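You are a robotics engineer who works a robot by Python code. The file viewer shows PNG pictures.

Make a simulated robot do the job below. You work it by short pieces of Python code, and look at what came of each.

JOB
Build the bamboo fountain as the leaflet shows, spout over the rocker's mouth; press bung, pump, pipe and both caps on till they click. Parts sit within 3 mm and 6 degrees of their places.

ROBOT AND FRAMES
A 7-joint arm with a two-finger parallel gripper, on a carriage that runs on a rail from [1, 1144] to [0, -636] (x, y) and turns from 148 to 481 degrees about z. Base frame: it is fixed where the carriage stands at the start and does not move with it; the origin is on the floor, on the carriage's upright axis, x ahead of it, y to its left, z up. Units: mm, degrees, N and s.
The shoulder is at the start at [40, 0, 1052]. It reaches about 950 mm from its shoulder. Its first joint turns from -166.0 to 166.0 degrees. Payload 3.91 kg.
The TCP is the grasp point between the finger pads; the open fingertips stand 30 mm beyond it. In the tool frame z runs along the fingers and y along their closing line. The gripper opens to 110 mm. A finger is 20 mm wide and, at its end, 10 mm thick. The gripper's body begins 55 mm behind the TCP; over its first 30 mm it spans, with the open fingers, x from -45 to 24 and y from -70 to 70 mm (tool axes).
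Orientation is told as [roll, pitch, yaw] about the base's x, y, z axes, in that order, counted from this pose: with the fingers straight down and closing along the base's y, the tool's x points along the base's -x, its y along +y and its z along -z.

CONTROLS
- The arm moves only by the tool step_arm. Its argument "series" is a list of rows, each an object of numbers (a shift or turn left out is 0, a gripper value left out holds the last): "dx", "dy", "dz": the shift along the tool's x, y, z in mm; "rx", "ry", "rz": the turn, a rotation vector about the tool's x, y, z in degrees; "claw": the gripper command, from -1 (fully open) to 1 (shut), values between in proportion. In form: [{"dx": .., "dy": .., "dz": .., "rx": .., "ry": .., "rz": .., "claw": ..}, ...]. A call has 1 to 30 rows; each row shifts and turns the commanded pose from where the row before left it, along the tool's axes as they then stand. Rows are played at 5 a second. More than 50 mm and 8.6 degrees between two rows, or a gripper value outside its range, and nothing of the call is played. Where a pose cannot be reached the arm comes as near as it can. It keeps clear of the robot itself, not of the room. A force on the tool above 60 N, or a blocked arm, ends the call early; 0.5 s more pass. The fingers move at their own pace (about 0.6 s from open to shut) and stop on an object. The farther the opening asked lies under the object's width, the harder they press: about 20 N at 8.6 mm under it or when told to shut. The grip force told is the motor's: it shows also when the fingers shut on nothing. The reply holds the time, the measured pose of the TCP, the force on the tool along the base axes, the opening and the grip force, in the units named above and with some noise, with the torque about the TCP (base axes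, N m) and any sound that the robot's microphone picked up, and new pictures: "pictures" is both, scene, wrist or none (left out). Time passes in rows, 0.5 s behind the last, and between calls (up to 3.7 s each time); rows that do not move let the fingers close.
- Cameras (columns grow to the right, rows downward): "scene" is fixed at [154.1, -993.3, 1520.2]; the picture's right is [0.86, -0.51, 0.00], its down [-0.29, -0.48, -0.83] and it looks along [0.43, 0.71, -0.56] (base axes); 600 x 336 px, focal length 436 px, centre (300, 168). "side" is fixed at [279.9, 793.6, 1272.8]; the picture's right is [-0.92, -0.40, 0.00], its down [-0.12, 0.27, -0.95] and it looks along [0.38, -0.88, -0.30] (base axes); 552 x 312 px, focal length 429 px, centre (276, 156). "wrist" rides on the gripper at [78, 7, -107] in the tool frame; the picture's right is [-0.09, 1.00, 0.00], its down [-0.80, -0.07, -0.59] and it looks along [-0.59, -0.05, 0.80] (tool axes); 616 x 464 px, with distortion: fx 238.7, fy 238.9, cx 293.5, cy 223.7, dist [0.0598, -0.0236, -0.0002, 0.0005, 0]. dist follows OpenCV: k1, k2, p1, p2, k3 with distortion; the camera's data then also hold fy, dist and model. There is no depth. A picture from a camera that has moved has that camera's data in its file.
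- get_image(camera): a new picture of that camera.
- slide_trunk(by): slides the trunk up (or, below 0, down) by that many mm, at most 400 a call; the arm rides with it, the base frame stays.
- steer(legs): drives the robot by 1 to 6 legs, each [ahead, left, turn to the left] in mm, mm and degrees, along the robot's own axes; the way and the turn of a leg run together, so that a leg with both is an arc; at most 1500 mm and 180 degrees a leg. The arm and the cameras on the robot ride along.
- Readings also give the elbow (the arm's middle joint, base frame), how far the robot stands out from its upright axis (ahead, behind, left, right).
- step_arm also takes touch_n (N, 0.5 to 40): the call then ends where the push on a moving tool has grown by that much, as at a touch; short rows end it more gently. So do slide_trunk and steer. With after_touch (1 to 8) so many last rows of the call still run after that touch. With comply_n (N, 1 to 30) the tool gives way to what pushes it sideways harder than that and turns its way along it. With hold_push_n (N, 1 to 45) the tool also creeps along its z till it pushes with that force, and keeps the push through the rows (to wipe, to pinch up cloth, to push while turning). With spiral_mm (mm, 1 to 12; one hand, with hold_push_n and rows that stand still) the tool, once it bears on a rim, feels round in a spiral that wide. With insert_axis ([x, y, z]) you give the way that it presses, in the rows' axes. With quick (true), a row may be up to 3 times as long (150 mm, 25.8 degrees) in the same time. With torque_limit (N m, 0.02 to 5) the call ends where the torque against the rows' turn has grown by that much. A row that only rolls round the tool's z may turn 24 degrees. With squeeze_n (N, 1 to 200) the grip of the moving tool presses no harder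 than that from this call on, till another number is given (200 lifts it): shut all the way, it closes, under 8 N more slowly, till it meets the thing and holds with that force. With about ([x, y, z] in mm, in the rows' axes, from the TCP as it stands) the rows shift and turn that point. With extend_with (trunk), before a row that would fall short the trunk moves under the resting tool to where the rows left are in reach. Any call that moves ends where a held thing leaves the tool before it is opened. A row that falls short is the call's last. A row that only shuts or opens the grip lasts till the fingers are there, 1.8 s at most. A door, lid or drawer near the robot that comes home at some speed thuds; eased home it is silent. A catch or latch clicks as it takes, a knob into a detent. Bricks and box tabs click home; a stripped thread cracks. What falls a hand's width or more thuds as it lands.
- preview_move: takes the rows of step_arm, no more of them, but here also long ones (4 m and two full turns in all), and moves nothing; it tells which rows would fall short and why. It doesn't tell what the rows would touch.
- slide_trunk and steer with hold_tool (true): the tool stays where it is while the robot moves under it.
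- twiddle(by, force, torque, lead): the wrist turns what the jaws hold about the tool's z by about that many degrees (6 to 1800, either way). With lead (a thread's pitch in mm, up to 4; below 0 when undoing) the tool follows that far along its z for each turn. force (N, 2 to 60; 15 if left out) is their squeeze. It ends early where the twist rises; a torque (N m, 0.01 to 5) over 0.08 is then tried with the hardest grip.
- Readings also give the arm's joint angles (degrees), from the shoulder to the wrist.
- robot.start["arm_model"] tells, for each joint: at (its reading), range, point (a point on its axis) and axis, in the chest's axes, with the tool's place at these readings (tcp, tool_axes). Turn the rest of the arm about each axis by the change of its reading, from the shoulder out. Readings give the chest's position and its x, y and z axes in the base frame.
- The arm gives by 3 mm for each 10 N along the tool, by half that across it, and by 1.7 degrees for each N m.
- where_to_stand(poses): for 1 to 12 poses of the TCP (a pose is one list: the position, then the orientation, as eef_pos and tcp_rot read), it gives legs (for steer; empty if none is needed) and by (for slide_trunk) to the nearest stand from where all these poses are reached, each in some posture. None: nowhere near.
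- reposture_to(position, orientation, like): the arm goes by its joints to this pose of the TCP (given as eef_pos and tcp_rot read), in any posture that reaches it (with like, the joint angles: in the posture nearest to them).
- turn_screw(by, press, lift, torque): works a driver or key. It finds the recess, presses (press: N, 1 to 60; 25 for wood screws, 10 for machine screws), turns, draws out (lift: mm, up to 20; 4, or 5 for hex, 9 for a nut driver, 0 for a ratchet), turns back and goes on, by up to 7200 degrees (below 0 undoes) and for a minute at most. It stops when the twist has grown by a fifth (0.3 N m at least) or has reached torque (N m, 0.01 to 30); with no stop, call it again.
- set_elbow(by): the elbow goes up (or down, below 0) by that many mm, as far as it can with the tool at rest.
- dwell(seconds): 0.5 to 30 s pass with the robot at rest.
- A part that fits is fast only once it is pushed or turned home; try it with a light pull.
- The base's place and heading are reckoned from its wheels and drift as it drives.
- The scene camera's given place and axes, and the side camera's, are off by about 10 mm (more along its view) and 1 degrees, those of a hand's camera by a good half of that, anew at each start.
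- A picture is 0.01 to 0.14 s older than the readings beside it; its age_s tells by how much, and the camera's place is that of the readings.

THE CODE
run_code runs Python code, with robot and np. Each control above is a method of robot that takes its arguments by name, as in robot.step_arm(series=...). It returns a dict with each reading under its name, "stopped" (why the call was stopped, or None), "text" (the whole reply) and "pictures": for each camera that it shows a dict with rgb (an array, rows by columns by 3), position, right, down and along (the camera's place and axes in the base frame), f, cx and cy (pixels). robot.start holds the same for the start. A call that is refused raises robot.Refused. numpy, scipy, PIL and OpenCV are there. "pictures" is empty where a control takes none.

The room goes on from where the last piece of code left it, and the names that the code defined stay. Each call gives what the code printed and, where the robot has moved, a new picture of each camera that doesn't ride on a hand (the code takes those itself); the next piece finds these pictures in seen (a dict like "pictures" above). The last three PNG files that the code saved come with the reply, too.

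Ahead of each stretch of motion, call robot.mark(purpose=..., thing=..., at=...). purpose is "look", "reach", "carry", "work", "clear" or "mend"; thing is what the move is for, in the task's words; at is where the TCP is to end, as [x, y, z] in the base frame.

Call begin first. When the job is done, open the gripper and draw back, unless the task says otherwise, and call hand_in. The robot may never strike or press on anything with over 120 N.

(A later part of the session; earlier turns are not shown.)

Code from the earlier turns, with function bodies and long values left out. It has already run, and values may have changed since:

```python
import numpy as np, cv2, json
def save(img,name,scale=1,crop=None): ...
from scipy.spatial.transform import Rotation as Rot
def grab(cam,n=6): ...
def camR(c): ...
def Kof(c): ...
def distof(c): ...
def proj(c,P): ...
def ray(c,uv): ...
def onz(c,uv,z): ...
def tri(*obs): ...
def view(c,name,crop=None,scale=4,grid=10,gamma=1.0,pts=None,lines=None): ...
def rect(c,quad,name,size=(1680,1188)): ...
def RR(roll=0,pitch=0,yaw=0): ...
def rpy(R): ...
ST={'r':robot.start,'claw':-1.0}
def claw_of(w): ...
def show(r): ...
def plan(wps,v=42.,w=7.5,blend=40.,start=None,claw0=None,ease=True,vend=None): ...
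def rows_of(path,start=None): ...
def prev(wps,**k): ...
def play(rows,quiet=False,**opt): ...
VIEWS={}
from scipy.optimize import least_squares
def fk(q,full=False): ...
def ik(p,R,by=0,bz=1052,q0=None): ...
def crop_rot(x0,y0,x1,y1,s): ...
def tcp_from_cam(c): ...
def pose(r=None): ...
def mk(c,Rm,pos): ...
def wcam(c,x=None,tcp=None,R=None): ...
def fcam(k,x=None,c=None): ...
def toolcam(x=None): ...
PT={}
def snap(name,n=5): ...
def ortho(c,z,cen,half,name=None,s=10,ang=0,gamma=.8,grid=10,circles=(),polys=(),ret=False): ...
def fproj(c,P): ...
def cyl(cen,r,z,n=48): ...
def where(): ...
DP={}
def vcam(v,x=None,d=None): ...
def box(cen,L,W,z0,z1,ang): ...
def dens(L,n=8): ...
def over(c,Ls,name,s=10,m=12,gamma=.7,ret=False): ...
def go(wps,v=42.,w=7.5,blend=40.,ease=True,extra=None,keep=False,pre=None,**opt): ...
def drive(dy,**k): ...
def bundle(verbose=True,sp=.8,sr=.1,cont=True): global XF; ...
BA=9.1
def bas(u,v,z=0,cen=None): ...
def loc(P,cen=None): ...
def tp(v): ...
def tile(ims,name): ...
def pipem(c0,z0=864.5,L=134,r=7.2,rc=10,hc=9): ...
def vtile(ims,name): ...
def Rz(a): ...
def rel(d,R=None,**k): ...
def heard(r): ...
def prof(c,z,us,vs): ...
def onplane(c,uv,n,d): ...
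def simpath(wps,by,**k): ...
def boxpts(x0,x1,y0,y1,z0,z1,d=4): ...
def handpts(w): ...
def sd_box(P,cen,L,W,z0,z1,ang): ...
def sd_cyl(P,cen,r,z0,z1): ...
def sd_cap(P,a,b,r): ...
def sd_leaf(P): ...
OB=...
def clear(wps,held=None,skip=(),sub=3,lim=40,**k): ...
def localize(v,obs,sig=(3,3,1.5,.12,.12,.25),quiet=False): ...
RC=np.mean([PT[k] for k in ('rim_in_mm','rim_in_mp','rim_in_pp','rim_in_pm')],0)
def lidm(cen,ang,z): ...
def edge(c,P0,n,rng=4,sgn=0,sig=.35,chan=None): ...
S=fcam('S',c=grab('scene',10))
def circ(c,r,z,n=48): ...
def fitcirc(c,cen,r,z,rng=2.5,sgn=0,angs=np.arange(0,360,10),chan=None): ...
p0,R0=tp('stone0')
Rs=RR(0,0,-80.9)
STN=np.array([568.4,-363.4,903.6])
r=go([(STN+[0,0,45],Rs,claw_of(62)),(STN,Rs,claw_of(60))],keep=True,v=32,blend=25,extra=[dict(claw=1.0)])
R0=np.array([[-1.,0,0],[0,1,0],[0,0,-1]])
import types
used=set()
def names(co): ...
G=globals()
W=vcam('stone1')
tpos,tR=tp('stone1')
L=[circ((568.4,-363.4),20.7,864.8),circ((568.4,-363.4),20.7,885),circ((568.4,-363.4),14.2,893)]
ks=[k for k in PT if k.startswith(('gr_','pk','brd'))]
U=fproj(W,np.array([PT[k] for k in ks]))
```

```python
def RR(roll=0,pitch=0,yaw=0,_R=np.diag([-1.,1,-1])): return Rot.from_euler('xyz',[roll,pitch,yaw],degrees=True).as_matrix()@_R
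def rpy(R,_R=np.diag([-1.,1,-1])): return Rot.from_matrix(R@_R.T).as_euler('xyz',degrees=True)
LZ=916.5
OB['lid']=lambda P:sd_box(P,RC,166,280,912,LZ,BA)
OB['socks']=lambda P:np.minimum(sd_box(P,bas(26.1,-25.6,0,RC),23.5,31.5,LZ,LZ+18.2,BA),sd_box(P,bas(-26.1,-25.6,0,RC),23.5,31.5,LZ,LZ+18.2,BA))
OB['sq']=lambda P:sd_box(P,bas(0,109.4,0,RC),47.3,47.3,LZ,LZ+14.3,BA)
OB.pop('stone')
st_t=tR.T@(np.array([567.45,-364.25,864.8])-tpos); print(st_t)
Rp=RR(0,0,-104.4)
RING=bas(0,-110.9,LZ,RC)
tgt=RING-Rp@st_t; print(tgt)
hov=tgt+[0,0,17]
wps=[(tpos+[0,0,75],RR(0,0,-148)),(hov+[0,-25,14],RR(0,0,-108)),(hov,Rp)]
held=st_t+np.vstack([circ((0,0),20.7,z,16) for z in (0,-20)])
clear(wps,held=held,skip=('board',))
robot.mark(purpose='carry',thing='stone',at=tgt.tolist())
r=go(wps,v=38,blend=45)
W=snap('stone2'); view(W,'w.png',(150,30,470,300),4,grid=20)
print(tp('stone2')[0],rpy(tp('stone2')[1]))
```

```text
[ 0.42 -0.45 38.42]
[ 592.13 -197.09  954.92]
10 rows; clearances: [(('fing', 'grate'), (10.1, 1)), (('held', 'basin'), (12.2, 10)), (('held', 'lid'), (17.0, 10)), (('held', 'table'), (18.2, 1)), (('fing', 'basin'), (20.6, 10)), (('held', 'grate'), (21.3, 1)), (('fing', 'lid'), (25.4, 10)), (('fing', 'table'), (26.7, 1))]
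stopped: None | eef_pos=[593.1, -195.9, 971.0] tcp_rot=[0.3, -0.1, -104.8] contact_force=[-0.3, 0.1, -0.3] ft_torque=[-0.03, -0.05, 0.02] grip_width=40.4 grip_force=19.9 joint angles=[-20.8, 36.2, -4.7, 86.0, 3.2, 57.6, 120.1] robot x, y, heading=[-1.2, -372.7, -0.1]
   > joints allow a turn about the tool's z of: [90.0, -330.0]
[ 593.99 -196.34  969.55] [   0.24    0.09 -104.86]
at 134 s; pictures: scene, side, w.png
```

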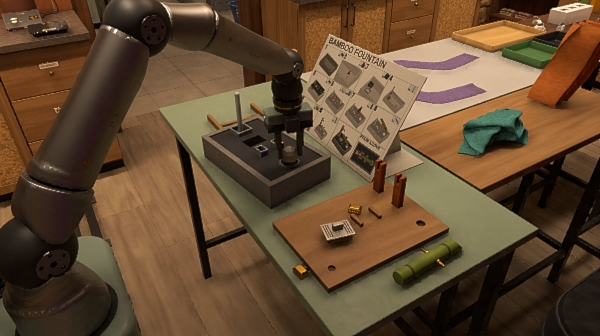

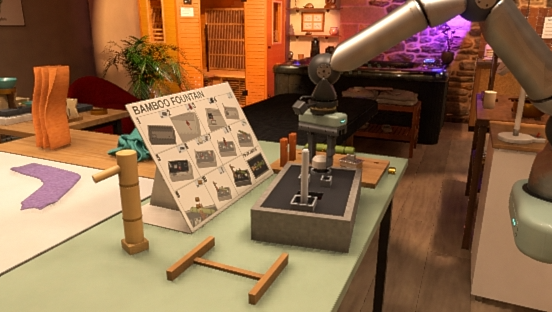

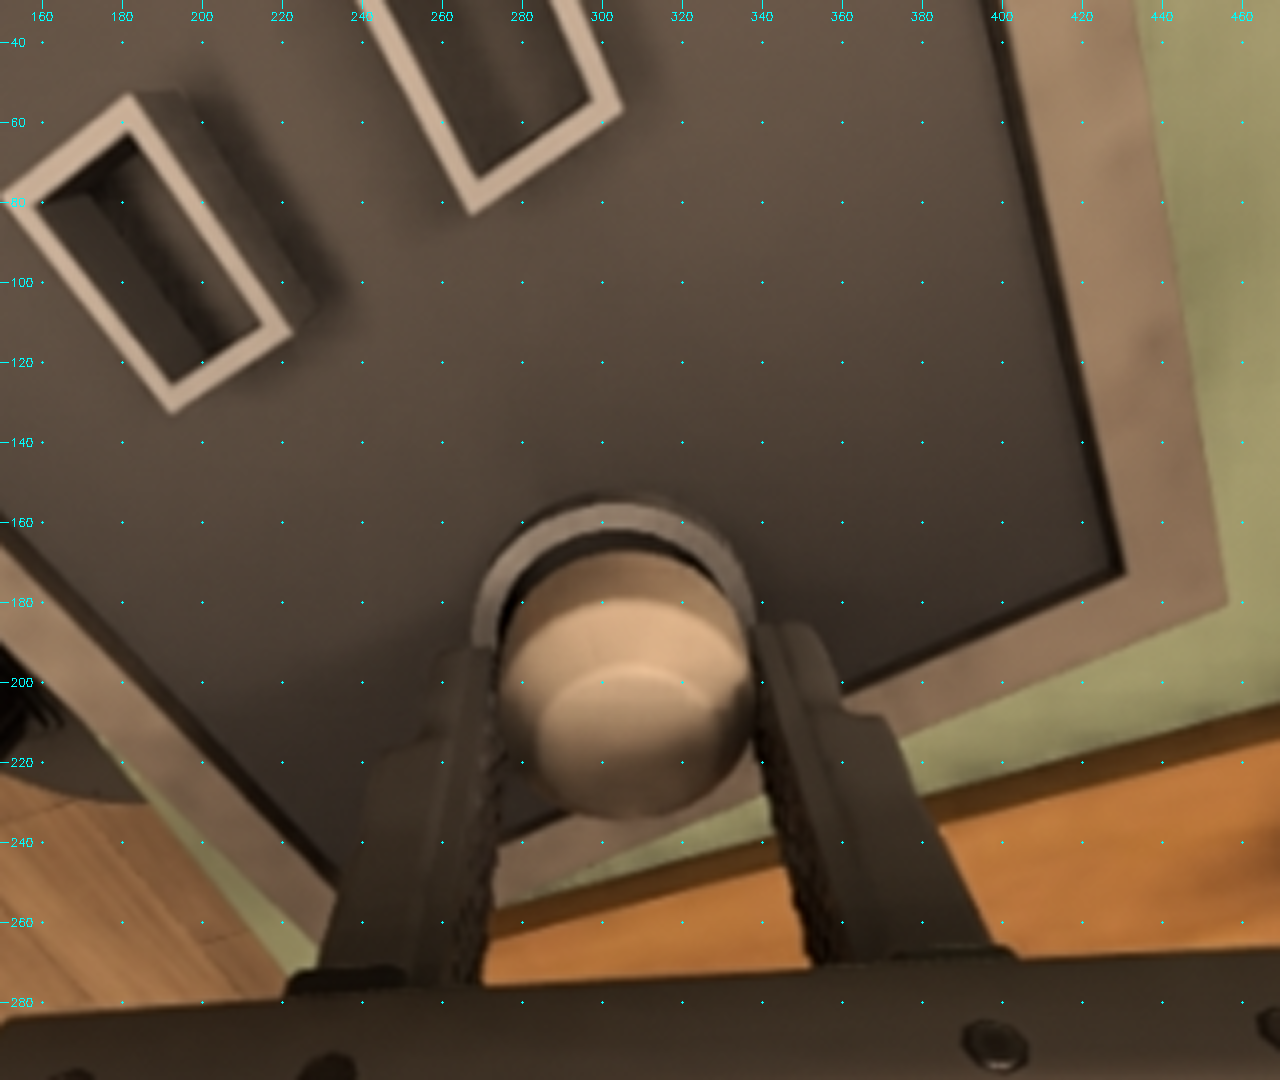

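```python
EU=np.array([np.cos(np.radians(BA)),np.sin(np.radians(BA)),0]);EV=np.array([-EU[1],EU[0],0]);EZ=np.array([0,0,1.])
def lb(u,v,z): return bas(u,v,z,RC)
def luv(P): d=np.asarray(P)[...,:3]-np.r_[RC[:2],0]; return np.stack([d@EU,d@EV,d@EZ],-1)
def rect_s(cen,a,b,L,Wd,sgn,sides='+a-a+b-b',n=7,m=2.0):
    """edge samples (point, outward normal, sign) of a rectangle with axes a,b"""
    out=[]
    for s,ax,h,ot,hl in (('+a',a,L/2,b,Wd/2),('-a',-a,L/2,b,Wd/2),('+b',b,Wd/2,a,L/2),('-b',-b,Wd/2,a,L/2)):
        if s in sides:
            out+=[(cen+ax*h+ot*t,ax,sgn) for t in np.linspace(-hl+m,hl-m,n)]
    return out
def circ_s(cen,r,sgn,angs):
    return [(np.array(cen)+r*np.array([np.cos(a),np.sin(a),0]),np.array([np.cos(a),np.sin(a),0]),sgn) for a in np.radians(angs)]
def detect(c,Sm,rng=2,chan=None):
    out=[]
    for p_,n_,sg in Sm:
        uv=fproj(c,p_[None])[0]
        if not(3<uv[0]<612 and 3<uv[1]<460): out.append(np.array([np.nan]*2)); continue
        t=edge(c,p_,n_,rng,sg,chan=chan)[0]; out.append(fproj(c,(p_+t*n_)[None])[0] if abs(t)<rng-.06 else np.array([np.nan]*2))
    return np.array(out)
def eres(c,Sm,UV):
    P=np.array([s[0] for s in Sm]);N=np.array([s[1] for s in Sm]);T=np.array([s[3] if len(s)>3 else np.cross(EZ,s[1]) for s in Sm])
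    a=fproj(c,P);t=fproj(c,P+.2*T)-a;t/=np.linalg.norm(t,axis=1)[:,None];d=UV-a
    return np.nan_to_num(d[:,0]*t[:,1]-d[:,1]*t[:,0])
def eloc(v,Sm,rngs=(2.4,1.2),sig=(3,3,1.5,.12,.12,.25),chan=None):
    for rng in rngs:
        UV=detect(vcam(v),[s[:3] for s in Sm],rng,chan)
        s=least_squares(lambda d:np.r_[eres(vcam(v,None,d),Sm,UV)/.3,d/np.array(sig)],DP.get(v,np.zeros(6)),loss='soft_l1',f_scale=1);DP[v]=s.x
    print(v,'offset',s.x,'sd',np.sqrt(np.diag(np.linalg.inv(s.jac.T@s.jac))),'n',int(np.isfinite(UV[:,0]).sum()),'rms px',np.sqrt(np.mean((s.fun[:-6]*.3)**2)).round(2))
    return vcam(v)
# joint fit of the lid features over both views
def lidS(x,v):
    su,sv,sz,Lo,Wo,Li,Wi,ru,rv,rz,ro,ri,u0,ri_u,ri_v=x
    Sm=[]
    for sgn in (1,-1):
        c_=lb(u0+sgn*su,sv,sz);Sm+=rect_s(c_,EV,EU,Lo,Wo,-1)+rect_s(c_,EV,EU,Li,Wi,1)
    an=np.arange(0,360,15) if v=='lid_done' else np.arange(10,150,10)
    Sm+=circ_s(lb(ru,rv,rz),ro,-1,an)+circ_s(lb(ru,rv,rz),ri,1,an)
    vs=np.arange(-25,80,10) if v=='lid_done' else np.arange(-135,-30,10)
    Sm+=[(lb(ri_u,t,921.1),EU,1) for t in vs]
    vs=np.arange(-25,80,10) if v=='lid_done' else np.arange(-100,-20,10)
    Sm+=[(lb(-ri_u,t,921.1),-EU,1) for t in vs]
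    us=np.arange(-70,75,10) if v=='lid_done' else np.arange(30,80,7)
    Sm+=[(lb(t,-ri_v,921.1),-EV,1) for t in us]
    return Sm
x=np.array([26.1,-25.6,934.7,31.5,23.3,25,17,0,-110.9,922.9,26.2,21.4,0,84.8,143]);vs=['lid_done','stone2']
DP['lid_done']=np.array([-.8,-.7,0,0,0,0.])
eloc('lid_done',lidS(x,'lid_done'));eloc('stone2',lidS(x,'stone2'),rngs=(2.4,1.5,1.2))
for it in range(2):
    UVs={v:detect(vcam(v),lidS(x,v),1.2) for v in vs}
    def f(y):
        out=[]
        for i,v in enumerate(vs):
            d=y[15+6*i:21+6*i];out+=[eres(vcam(v,None,d),lidS(y[:15],v),UVs[v])/.3,d/np.array((3,3,1.5,.12,.12,.25))]
        return np.concatenate(out+[[(y[13]-84.8)/.3,(y[14]-143)/.3]])
    s=least_squares(f,np.r_[x,DP[vs[0]],DP[vs[1]]],loss='soft_l1');x=s.x[:15];DP[vs[0]]=s.x[15:21];DP[vs[1]]=s.x[21:]
print(x);print(np.sqrt(np.diag(np.linalg.inv(s.jac.T@s.jac))));print(DP[vs[0]],DP[vs[1]],np.std(s.fun))
LX=x.copy()
tpos,tR=tp('stone2');print('stone bottom',luv(tpos+tR@st_t),'ring',x[7:10])
W=vcam('stone2');Sm=lidS(x,'stone2')
view(W,'w.png',(130,0,470,260),4,grid=20,pts=fproj(W,np.array([s[0] for s in Sm])),lines=[fproj(W,tpos+(st_t+circ((0,0),r_,z_))@tR.T) for r_,z_ in ((20.7,-20.2),(14.2,-28.2),(20.3,0))])
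```

```text
lid_done offset [-1.22 -1.27 -0.82  0.09 -0.37 -0.05] sd [0.18 0.11 0.13 0.05 0.1  0.05] n 197 rms px 0.27
stone2 offset [-0.77 -0.43 -0.3   0.78  0.07  0.03] sd [0.09 0.1  0.13 0.13 0.08 0.04] n 154 rms px 0.48
[  25.82  -24.45  935.71   30.34   22.53   24.7    16.79    0.51 -108.85  924.79   25.93   21.36    0.53   84.86  143.01]
[0.12 0.5  0.53 0.15 0.12 0.12 0.1  0.12 0.51 0.55 0.14 0.13 0.09 0.26 0.3  0.25 0.77 0.64 0.08 0.1  0.05 0.2  0.5  0.51 0.1  0.1  0.04]
[-0.36 -0.48 -0.88 -0.06 -0.03  0.01] [-0.91  1.4   0.12 -0.08  0.01  0.03] 0.46354559394572803
stone bottom [   1.44 -108.99  931.25] ring [   0.51 -108.85  924.79]
at 134 s; pictures: w.png
```

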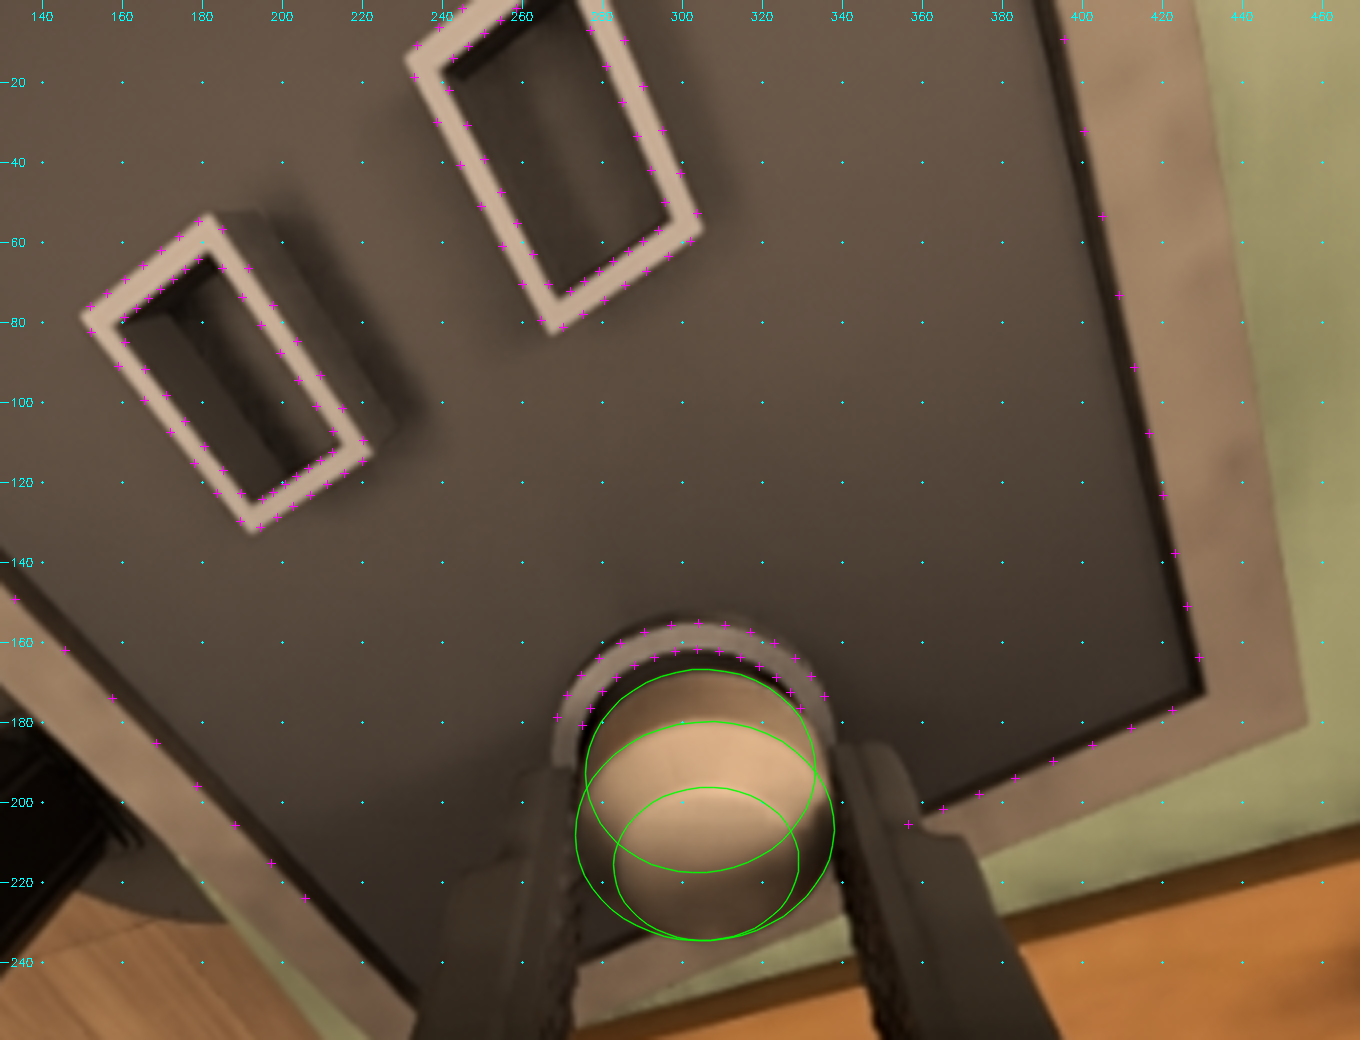

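```python
tpos,tR=tp('stone2')
d=-0.9*EU+0.1*EV
rows=[rel(d+[0,0,-3.5],tR)]+[rel([0,0,-2.5],tR)]*3+[rel([0,0,-1.5],tR)]*5
r=play(rows,touch_n=3.5)
print(heard(r))
W=snap('stone3'); tpos,tR=tp('stone3'); print(luv(tpos+tR@st_t))
view(W,'w.png',(130,0,470,260),4,grid=20)
```

```text
stopped: stopped in row 9: the force on the tool changed by as much as was asked; the commanded pose now lies on the row's line, as far along as the tool got | eef_pos=[592.3, -197.7, 955.0] tcp_rot=[0.2, 0.0, -104.8] contact_force=[-0.3, -0.2, 0.5] ft_torque=[0.0, -0.02, 0.0] grip_width=40.4 grip_force=20.2 joint angles=[-20.8, 37.2, -4.8, 87.0, 3.4, 55.7, 120.0] robot x, y, heading=[-1.2, -372.7, -0.1]
   > joints allow a turn about the tool's z of: [90.0, -330.0]
   > stopped in row 9: the force on the tool changed by as much as was asked; the commanded pose now lies on the row's line, as far along as the tool got
[]
[   0.19 -110.62  916.57]
at 137 s; pictures: scene, side, w.png
```

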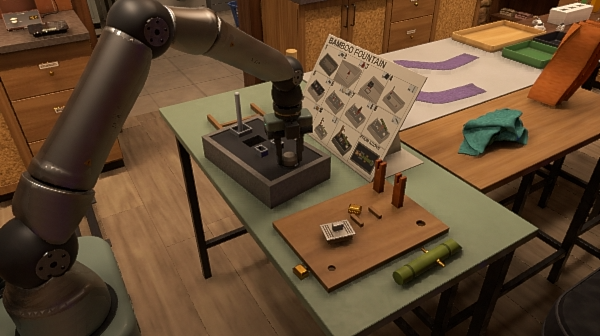

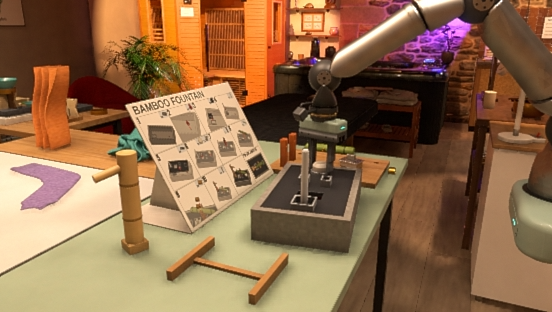

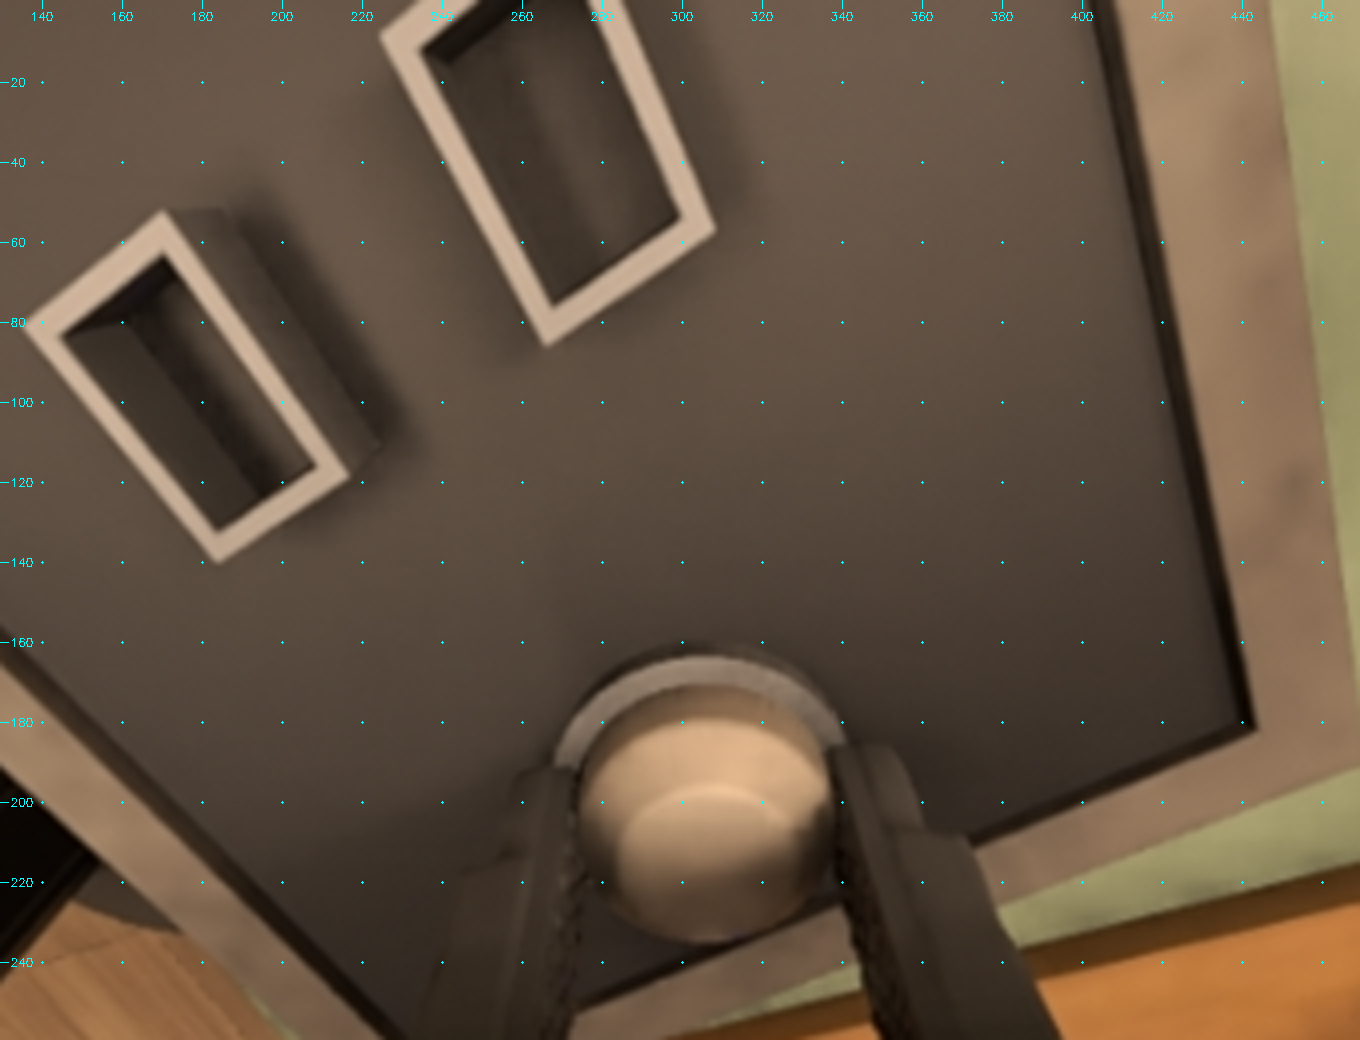

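```python
S=fcam('S',c=grab('scene',12))
W1=vcam('stone1');W0_=vcam('stone0')
view(W1,'a.png',(365,155,495,280),10)
view(W0_,'b.png',(255,168,335,232),16)
ims=[]
for v in VIEWS:
    c_=vcam(v);uv=fproj(c_,np.array([[574,-435,890.]]))[0];dist=np.linalg.norm(np.array(c_['position'])-[574,-435,890])
    if 0<uv[0]<616 and 0<uv[1]<275 and (np.array([574,-435,890])-c_['position'])@np.array(c_['along'])>0: print(v,uv.round(),dist.round(),np.round(c_['position']))
view(S,'c.png',(312,212,362,252),24,gamma=.6)
```

```text
A [257. 168.] 343.0 [ 448. -371. 1202.]
pump0 [455. 203.] 293.0 [ 410. -557. 1099.]
pump1 [530. 275.] 235.0 [ 409. -557. 1006.]
stone0 [294. 204.] 275.0 [ 564. -292. 1124.]
stone1 [415. 227.] 173.0 [ 646. -338. 1014.]
at 137 s; pictures: a.png, b.png, c.png
```

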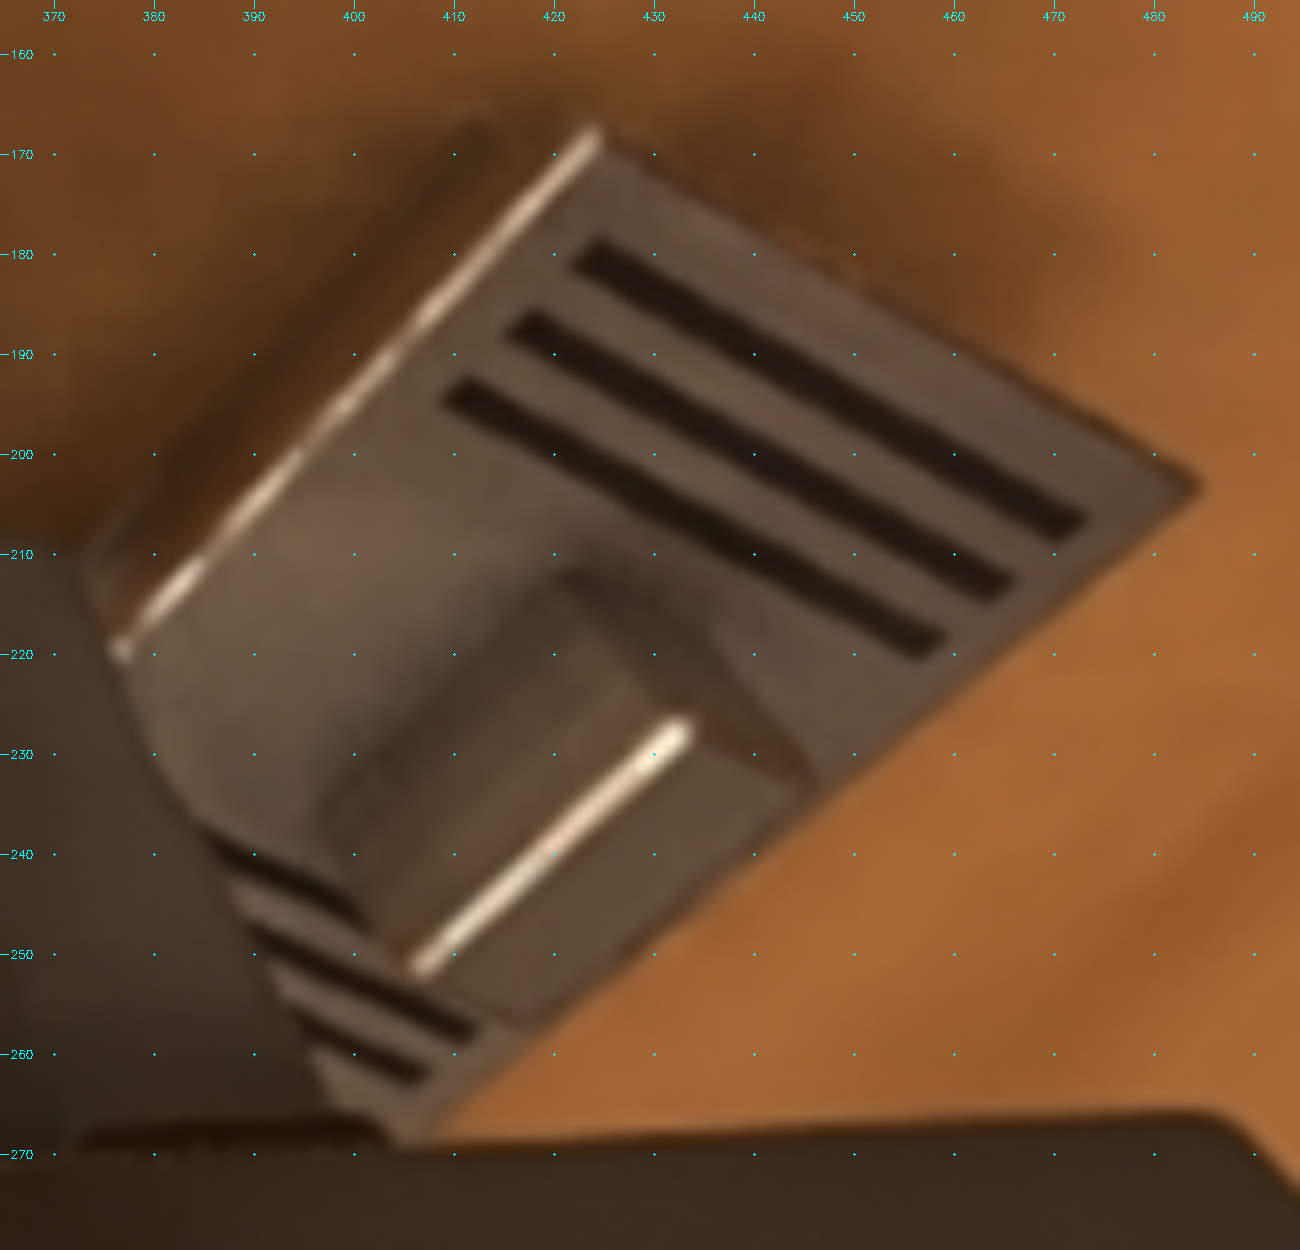

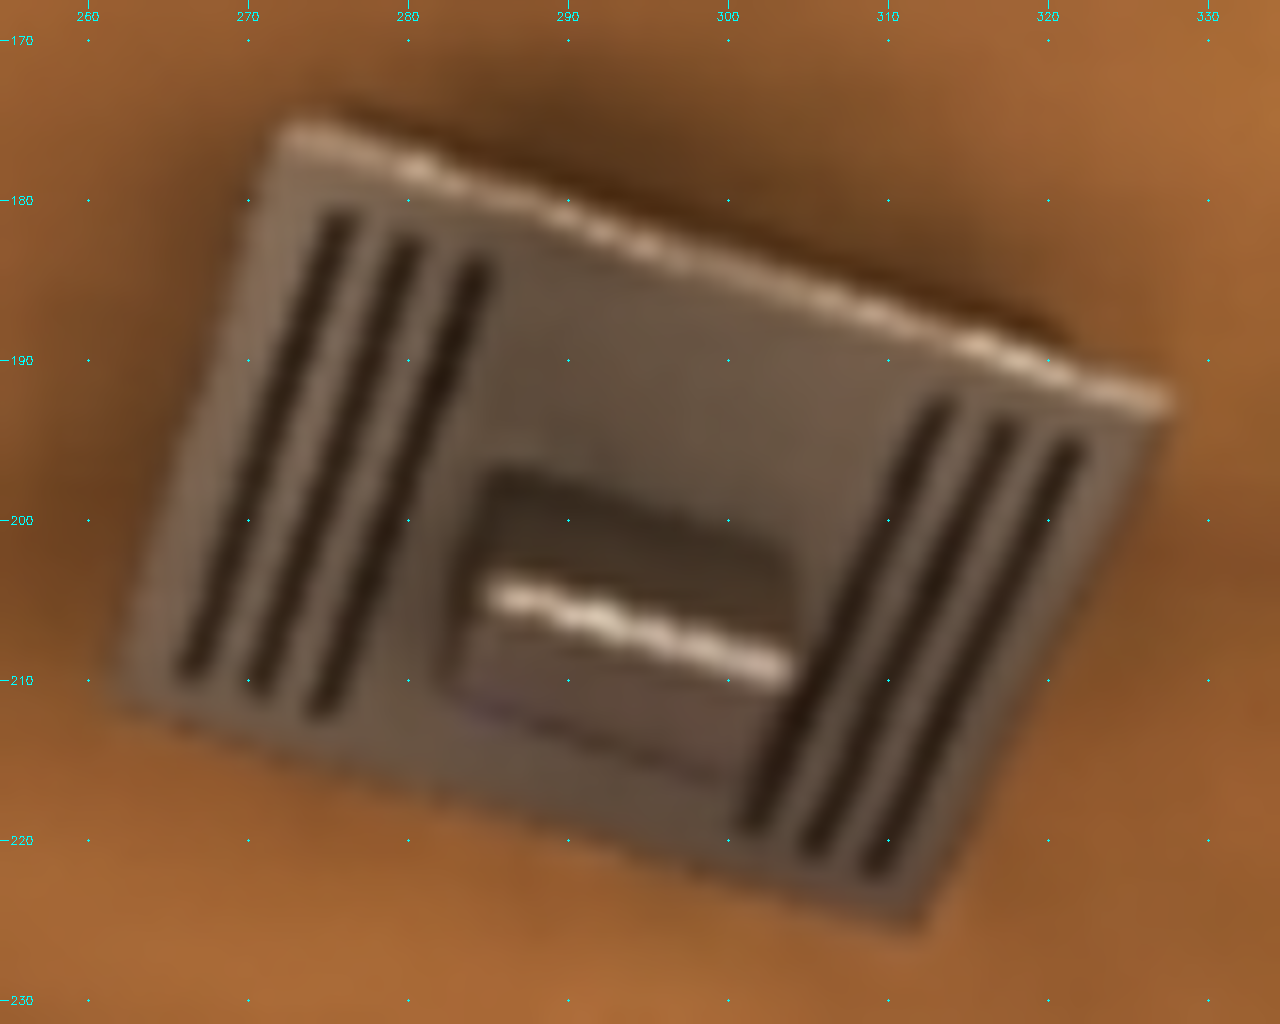

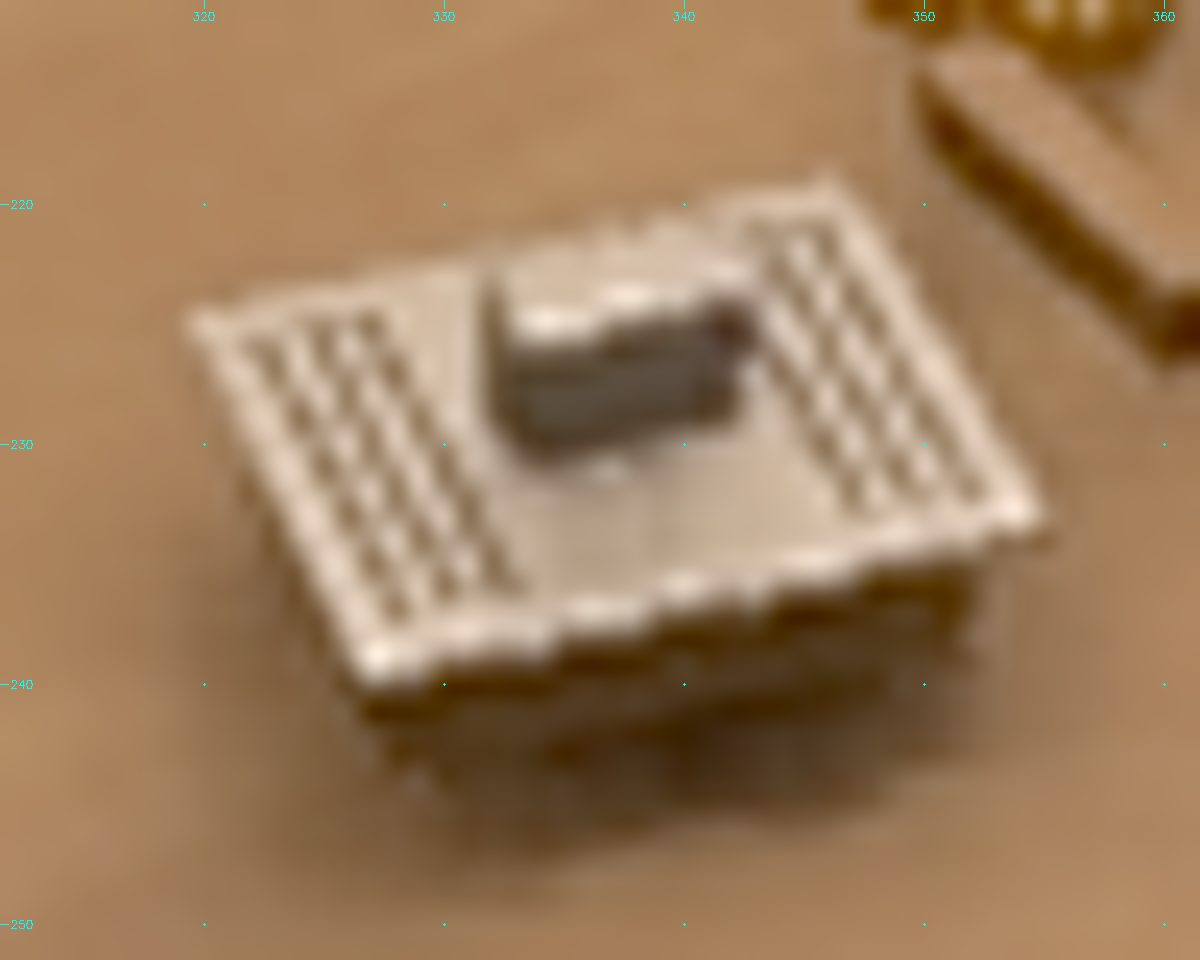

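```python
def bx(c,L,Wd,z0,z1,ang):
    a=np.radians(ang);e1=np.array([np.cos(a),np.sin(a),0]);e2=np.array([-e1[1],e1[0],0]);c=np.r_[c[:2],0]
    C=[c+e1*L/2*i+e2*Wd/2*j for i,j in ((1,1),(-1,1),(-1,-1),(1,-1),(1,1))]
    return [np.array([p+[0,0,z] for p in C]) for z in (z0,z1)]+[np.array([p+[0,0,z0],p+[0,0,z1]]) for p in C[:4]]
GC=np.mean([PT[k] for k in ('gr_mp','gr_mm','gr_pm','gr_pp')],0);print(GC)
localize('stone1',[('gr_pp',(424.6,167.8)),('gr_pm',(483.5,203.8)),(np.array([568.4,-363.4,893.]),(305.8,215.3))])
def grate(c,ang,dz=0): return bx(c,66,50,882.5+dz,885.5+dz,ang)+bx(c,24,12,885.5+dz,899.5+dz,ang)+bx(c,55,39,864.8+dz,882.5+dz,ang)
Lg=grate(GC,-14.4)
over(vcam('stone1'),Lg,'a.png',s=9);over(vcam('stone0'),Lg,'b.png',s=14);over(S,Lg,'c.png',s=22,m=6)
```

```text
[ 573.86 -435.75  885.46]
stone1 offset [0.71 0.85 0.57 0.01 0.02 0.79] sd [0.34 0.32 0.46 0.12 0.12 0.21] res [-0.5 -0.3  0.3 -0.   0.2  0.4]
at 137 s; pictures: a.png, b.png, c.png
```

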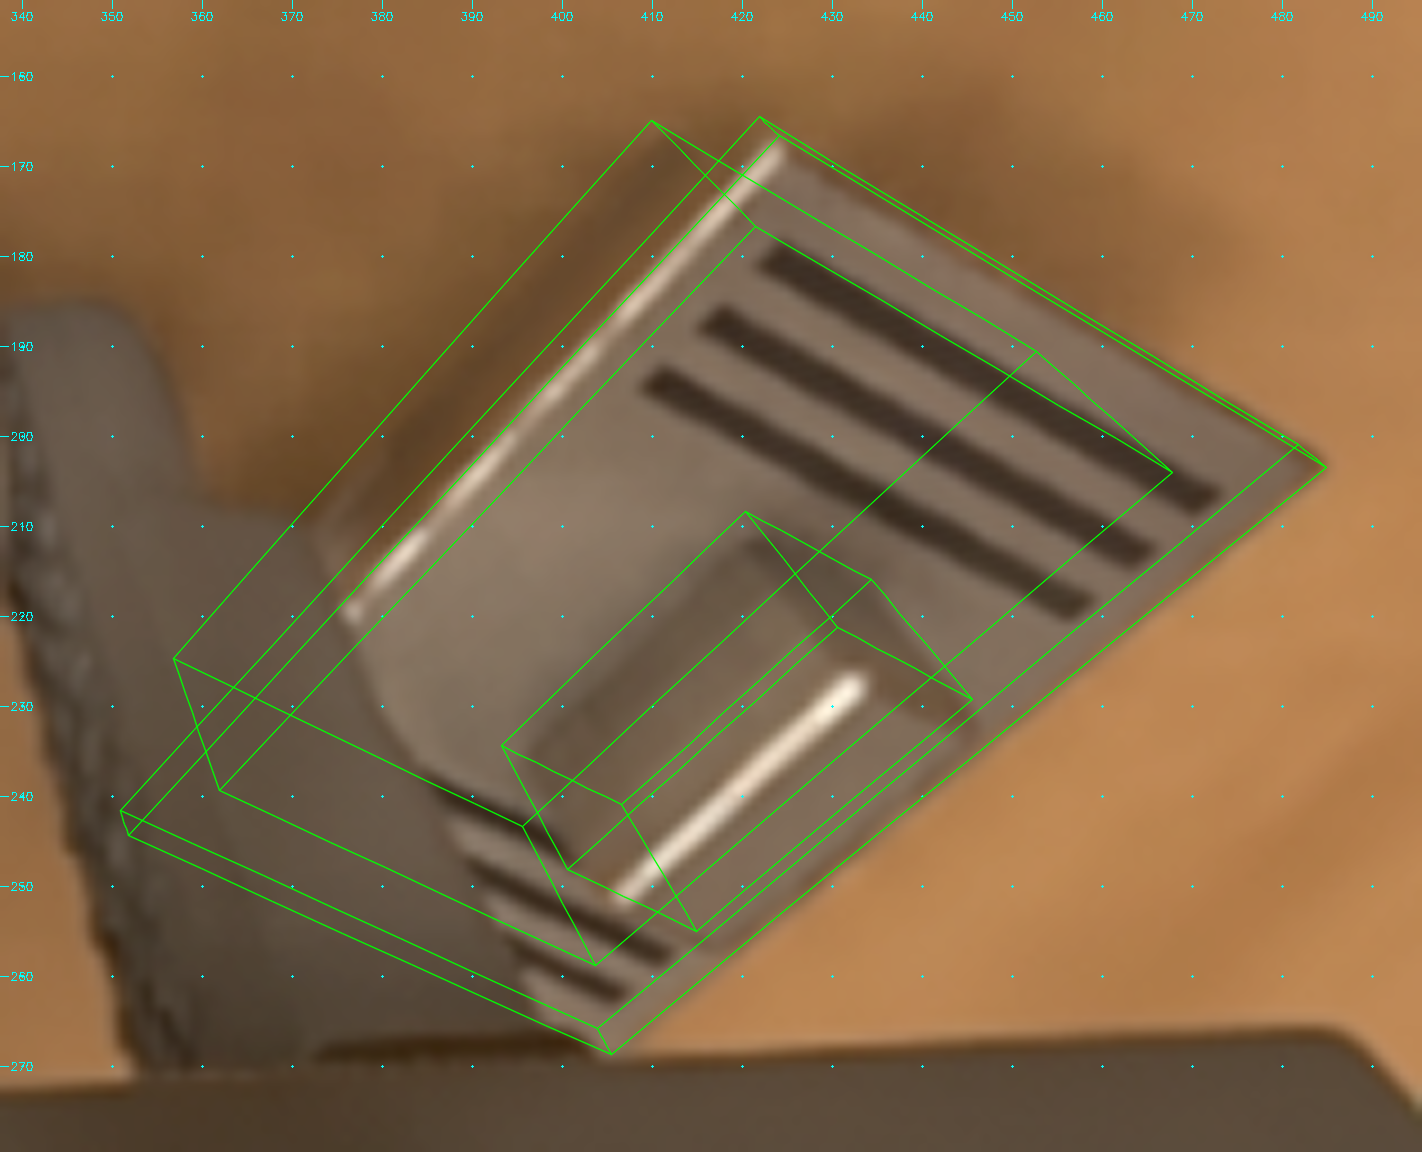

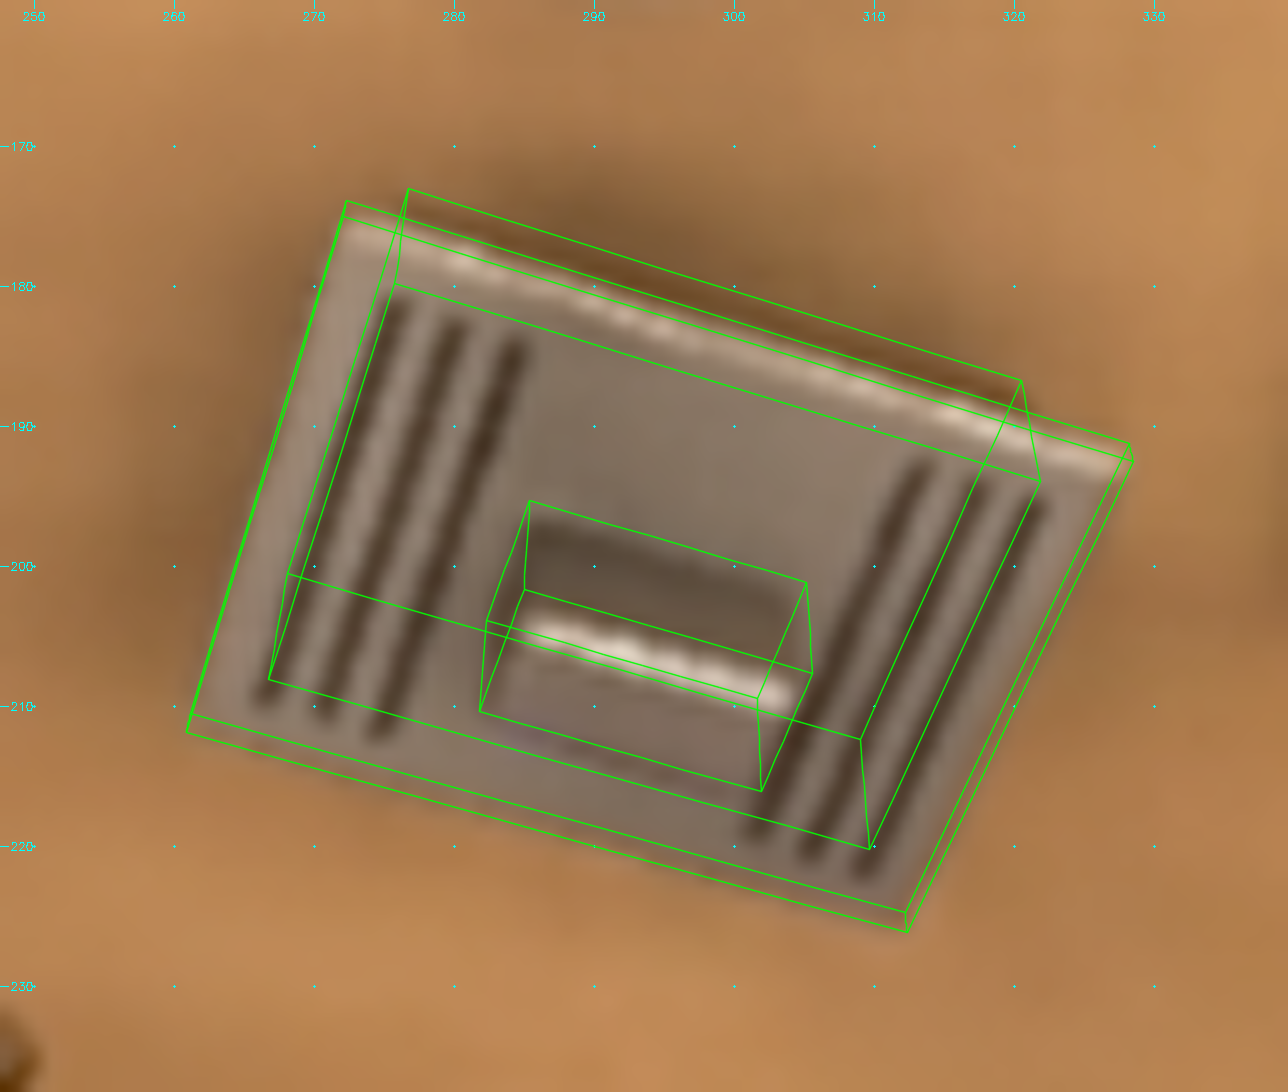

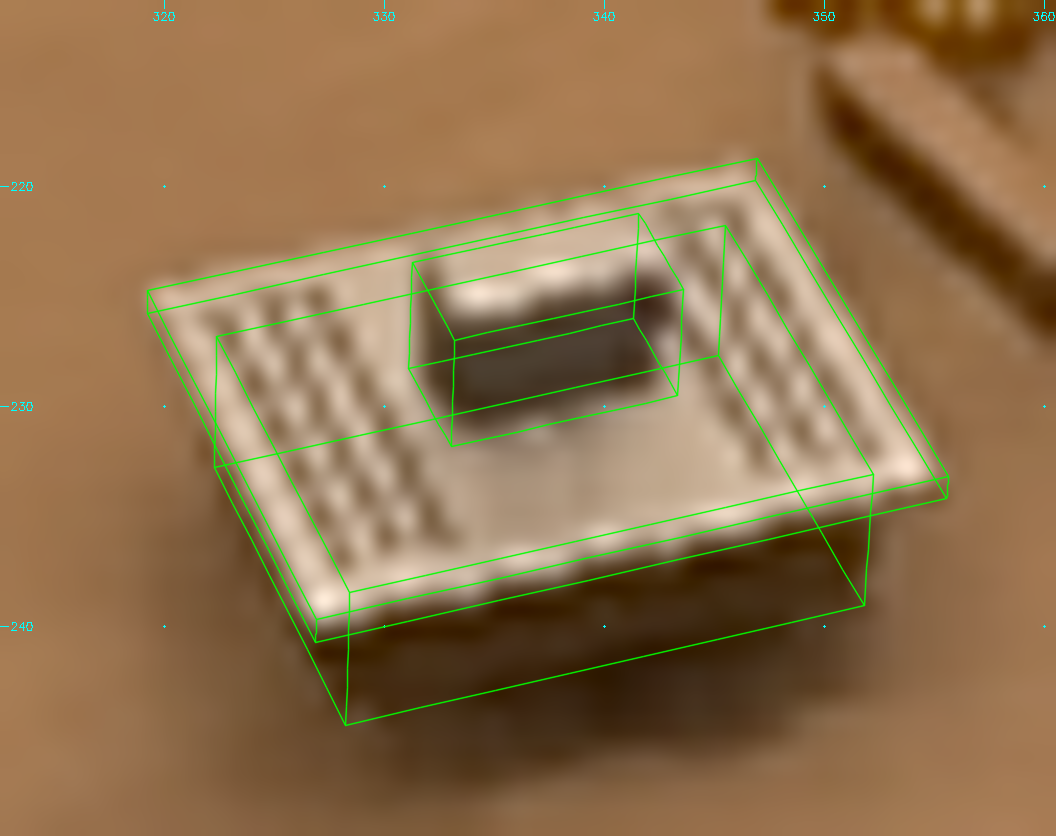

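```python
OB['stone']=lambda P:sd_cyl(P,lb(0.3,-110.3,0),20.7,LZ,LZ+28.2)
OB['grate']=lambda P:sd_box(P,GC,66,50,864.8,885.5,-14.4)
OB['handle']=lambda P:sd_box(P,GC,22,10,885.5,902,-14.4)
tpos,tR=pose()
Rg=RR(0,15,-104.4)
Gp=np.r_[GC[:2],896.3]-Rg[:,2]*(30-6.1);print(Gp)
wps=[(tpos+[0,0,48],tR,claw_of(56)),(Gp-Rg[:,2]*68,Rg,claw_of(44)),(Gp,Rg,claw_of(42))]
clear(wps,claw0=claw_of(56),blend=30)
Rg2=RR(0,15,-80.9);Gq=lb(0,45,LZ+3+10.8)-Rg2[:,2]*23.9
clear([(Gq,Rg2)],start=(Gq+[0,0,30],Rg2),claw0=claw_of(40))
print(simpath(wps+[(Gq+[0,0,60],Rg2),(Gq,Rg2)],-371).round()[::3])
robot.mark(purpose='clear',thing='stone',at=(tpos+[0,0,48]).tolist())
play([dict(claw=claw_of(56))],quiet=True)
robot.mark(purpose='reach',thing='grate',at=Gp.tolist())
r=go(wps,blend=30,v=40,extra=[dict(claw=1.0)])
print(heard(r))
W=snap('grate1'); view(W,'w.png',(150,60,470,300),4,grid=20)
print(tp('grate1')[0],rpy(tp('grate1')[1]))
```

```text
[ 572.32 -441.74  919.39]
11 rows; clearances: [(('fing', 'grate'), (2.3, 11)), (('fing', 'stone'), (6.9, 1)), (('fing', 'basin'), (9.0, 1)), (('fing', 'handle'), (10.0, 11)), (('fing', 'lid'), (13.6, 1)), (('fing', 'board'), (23.0, 11)), (('fing', 'table'), (35.8, 11))]
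3 rows; clearances: [(('fing', 'lid'), (5.3, 3)), (('cam', 'pipe'), (29.0, 3)), (('fing', 'sq'), (29.5, 3))]
[[-21.  36.  -5.  86.   3.  58. 120.   0.]
 [ -9.  29.  -4.  94.   9.  55. 106.   0.]
 [  8.  28.  -2.  97.  17.  54.  85.   0.]
 [  9.  33.   0. 100.  20.  47.  79.   0.]
 [ -2.  31.   3.  99.  18.  49.  87.   0.]
 [-13.  32.   5.  92.  15.  53.  96.   0.]
 [-22.  38.   7.  80.  12.  58. 102.   0.]]
stopped: None | eef_pos=[574.0, -441.3, 920.2] tcp_rot=[-0.3, 14.7, -104.2] contact_force=[0.6, -0.3, 0.3] ft_torque=[0.0, -0.02, -0.01] grip_width=23.1 grip_force=20.2 joint angles=[11.5, 35.0, -2.0, 98.8, 21.5, 48.3, 76.4] robot x, y, heading=[-1.2, -372.7, -0.1]
   > joints allow a turn about the tool's z of: [120.0, -310.0]
[]
[ 573.69 -442.75  922.03] [  -0.23   14.84 -104.25]
at 141 s; pictures: scene, side, w.png
```

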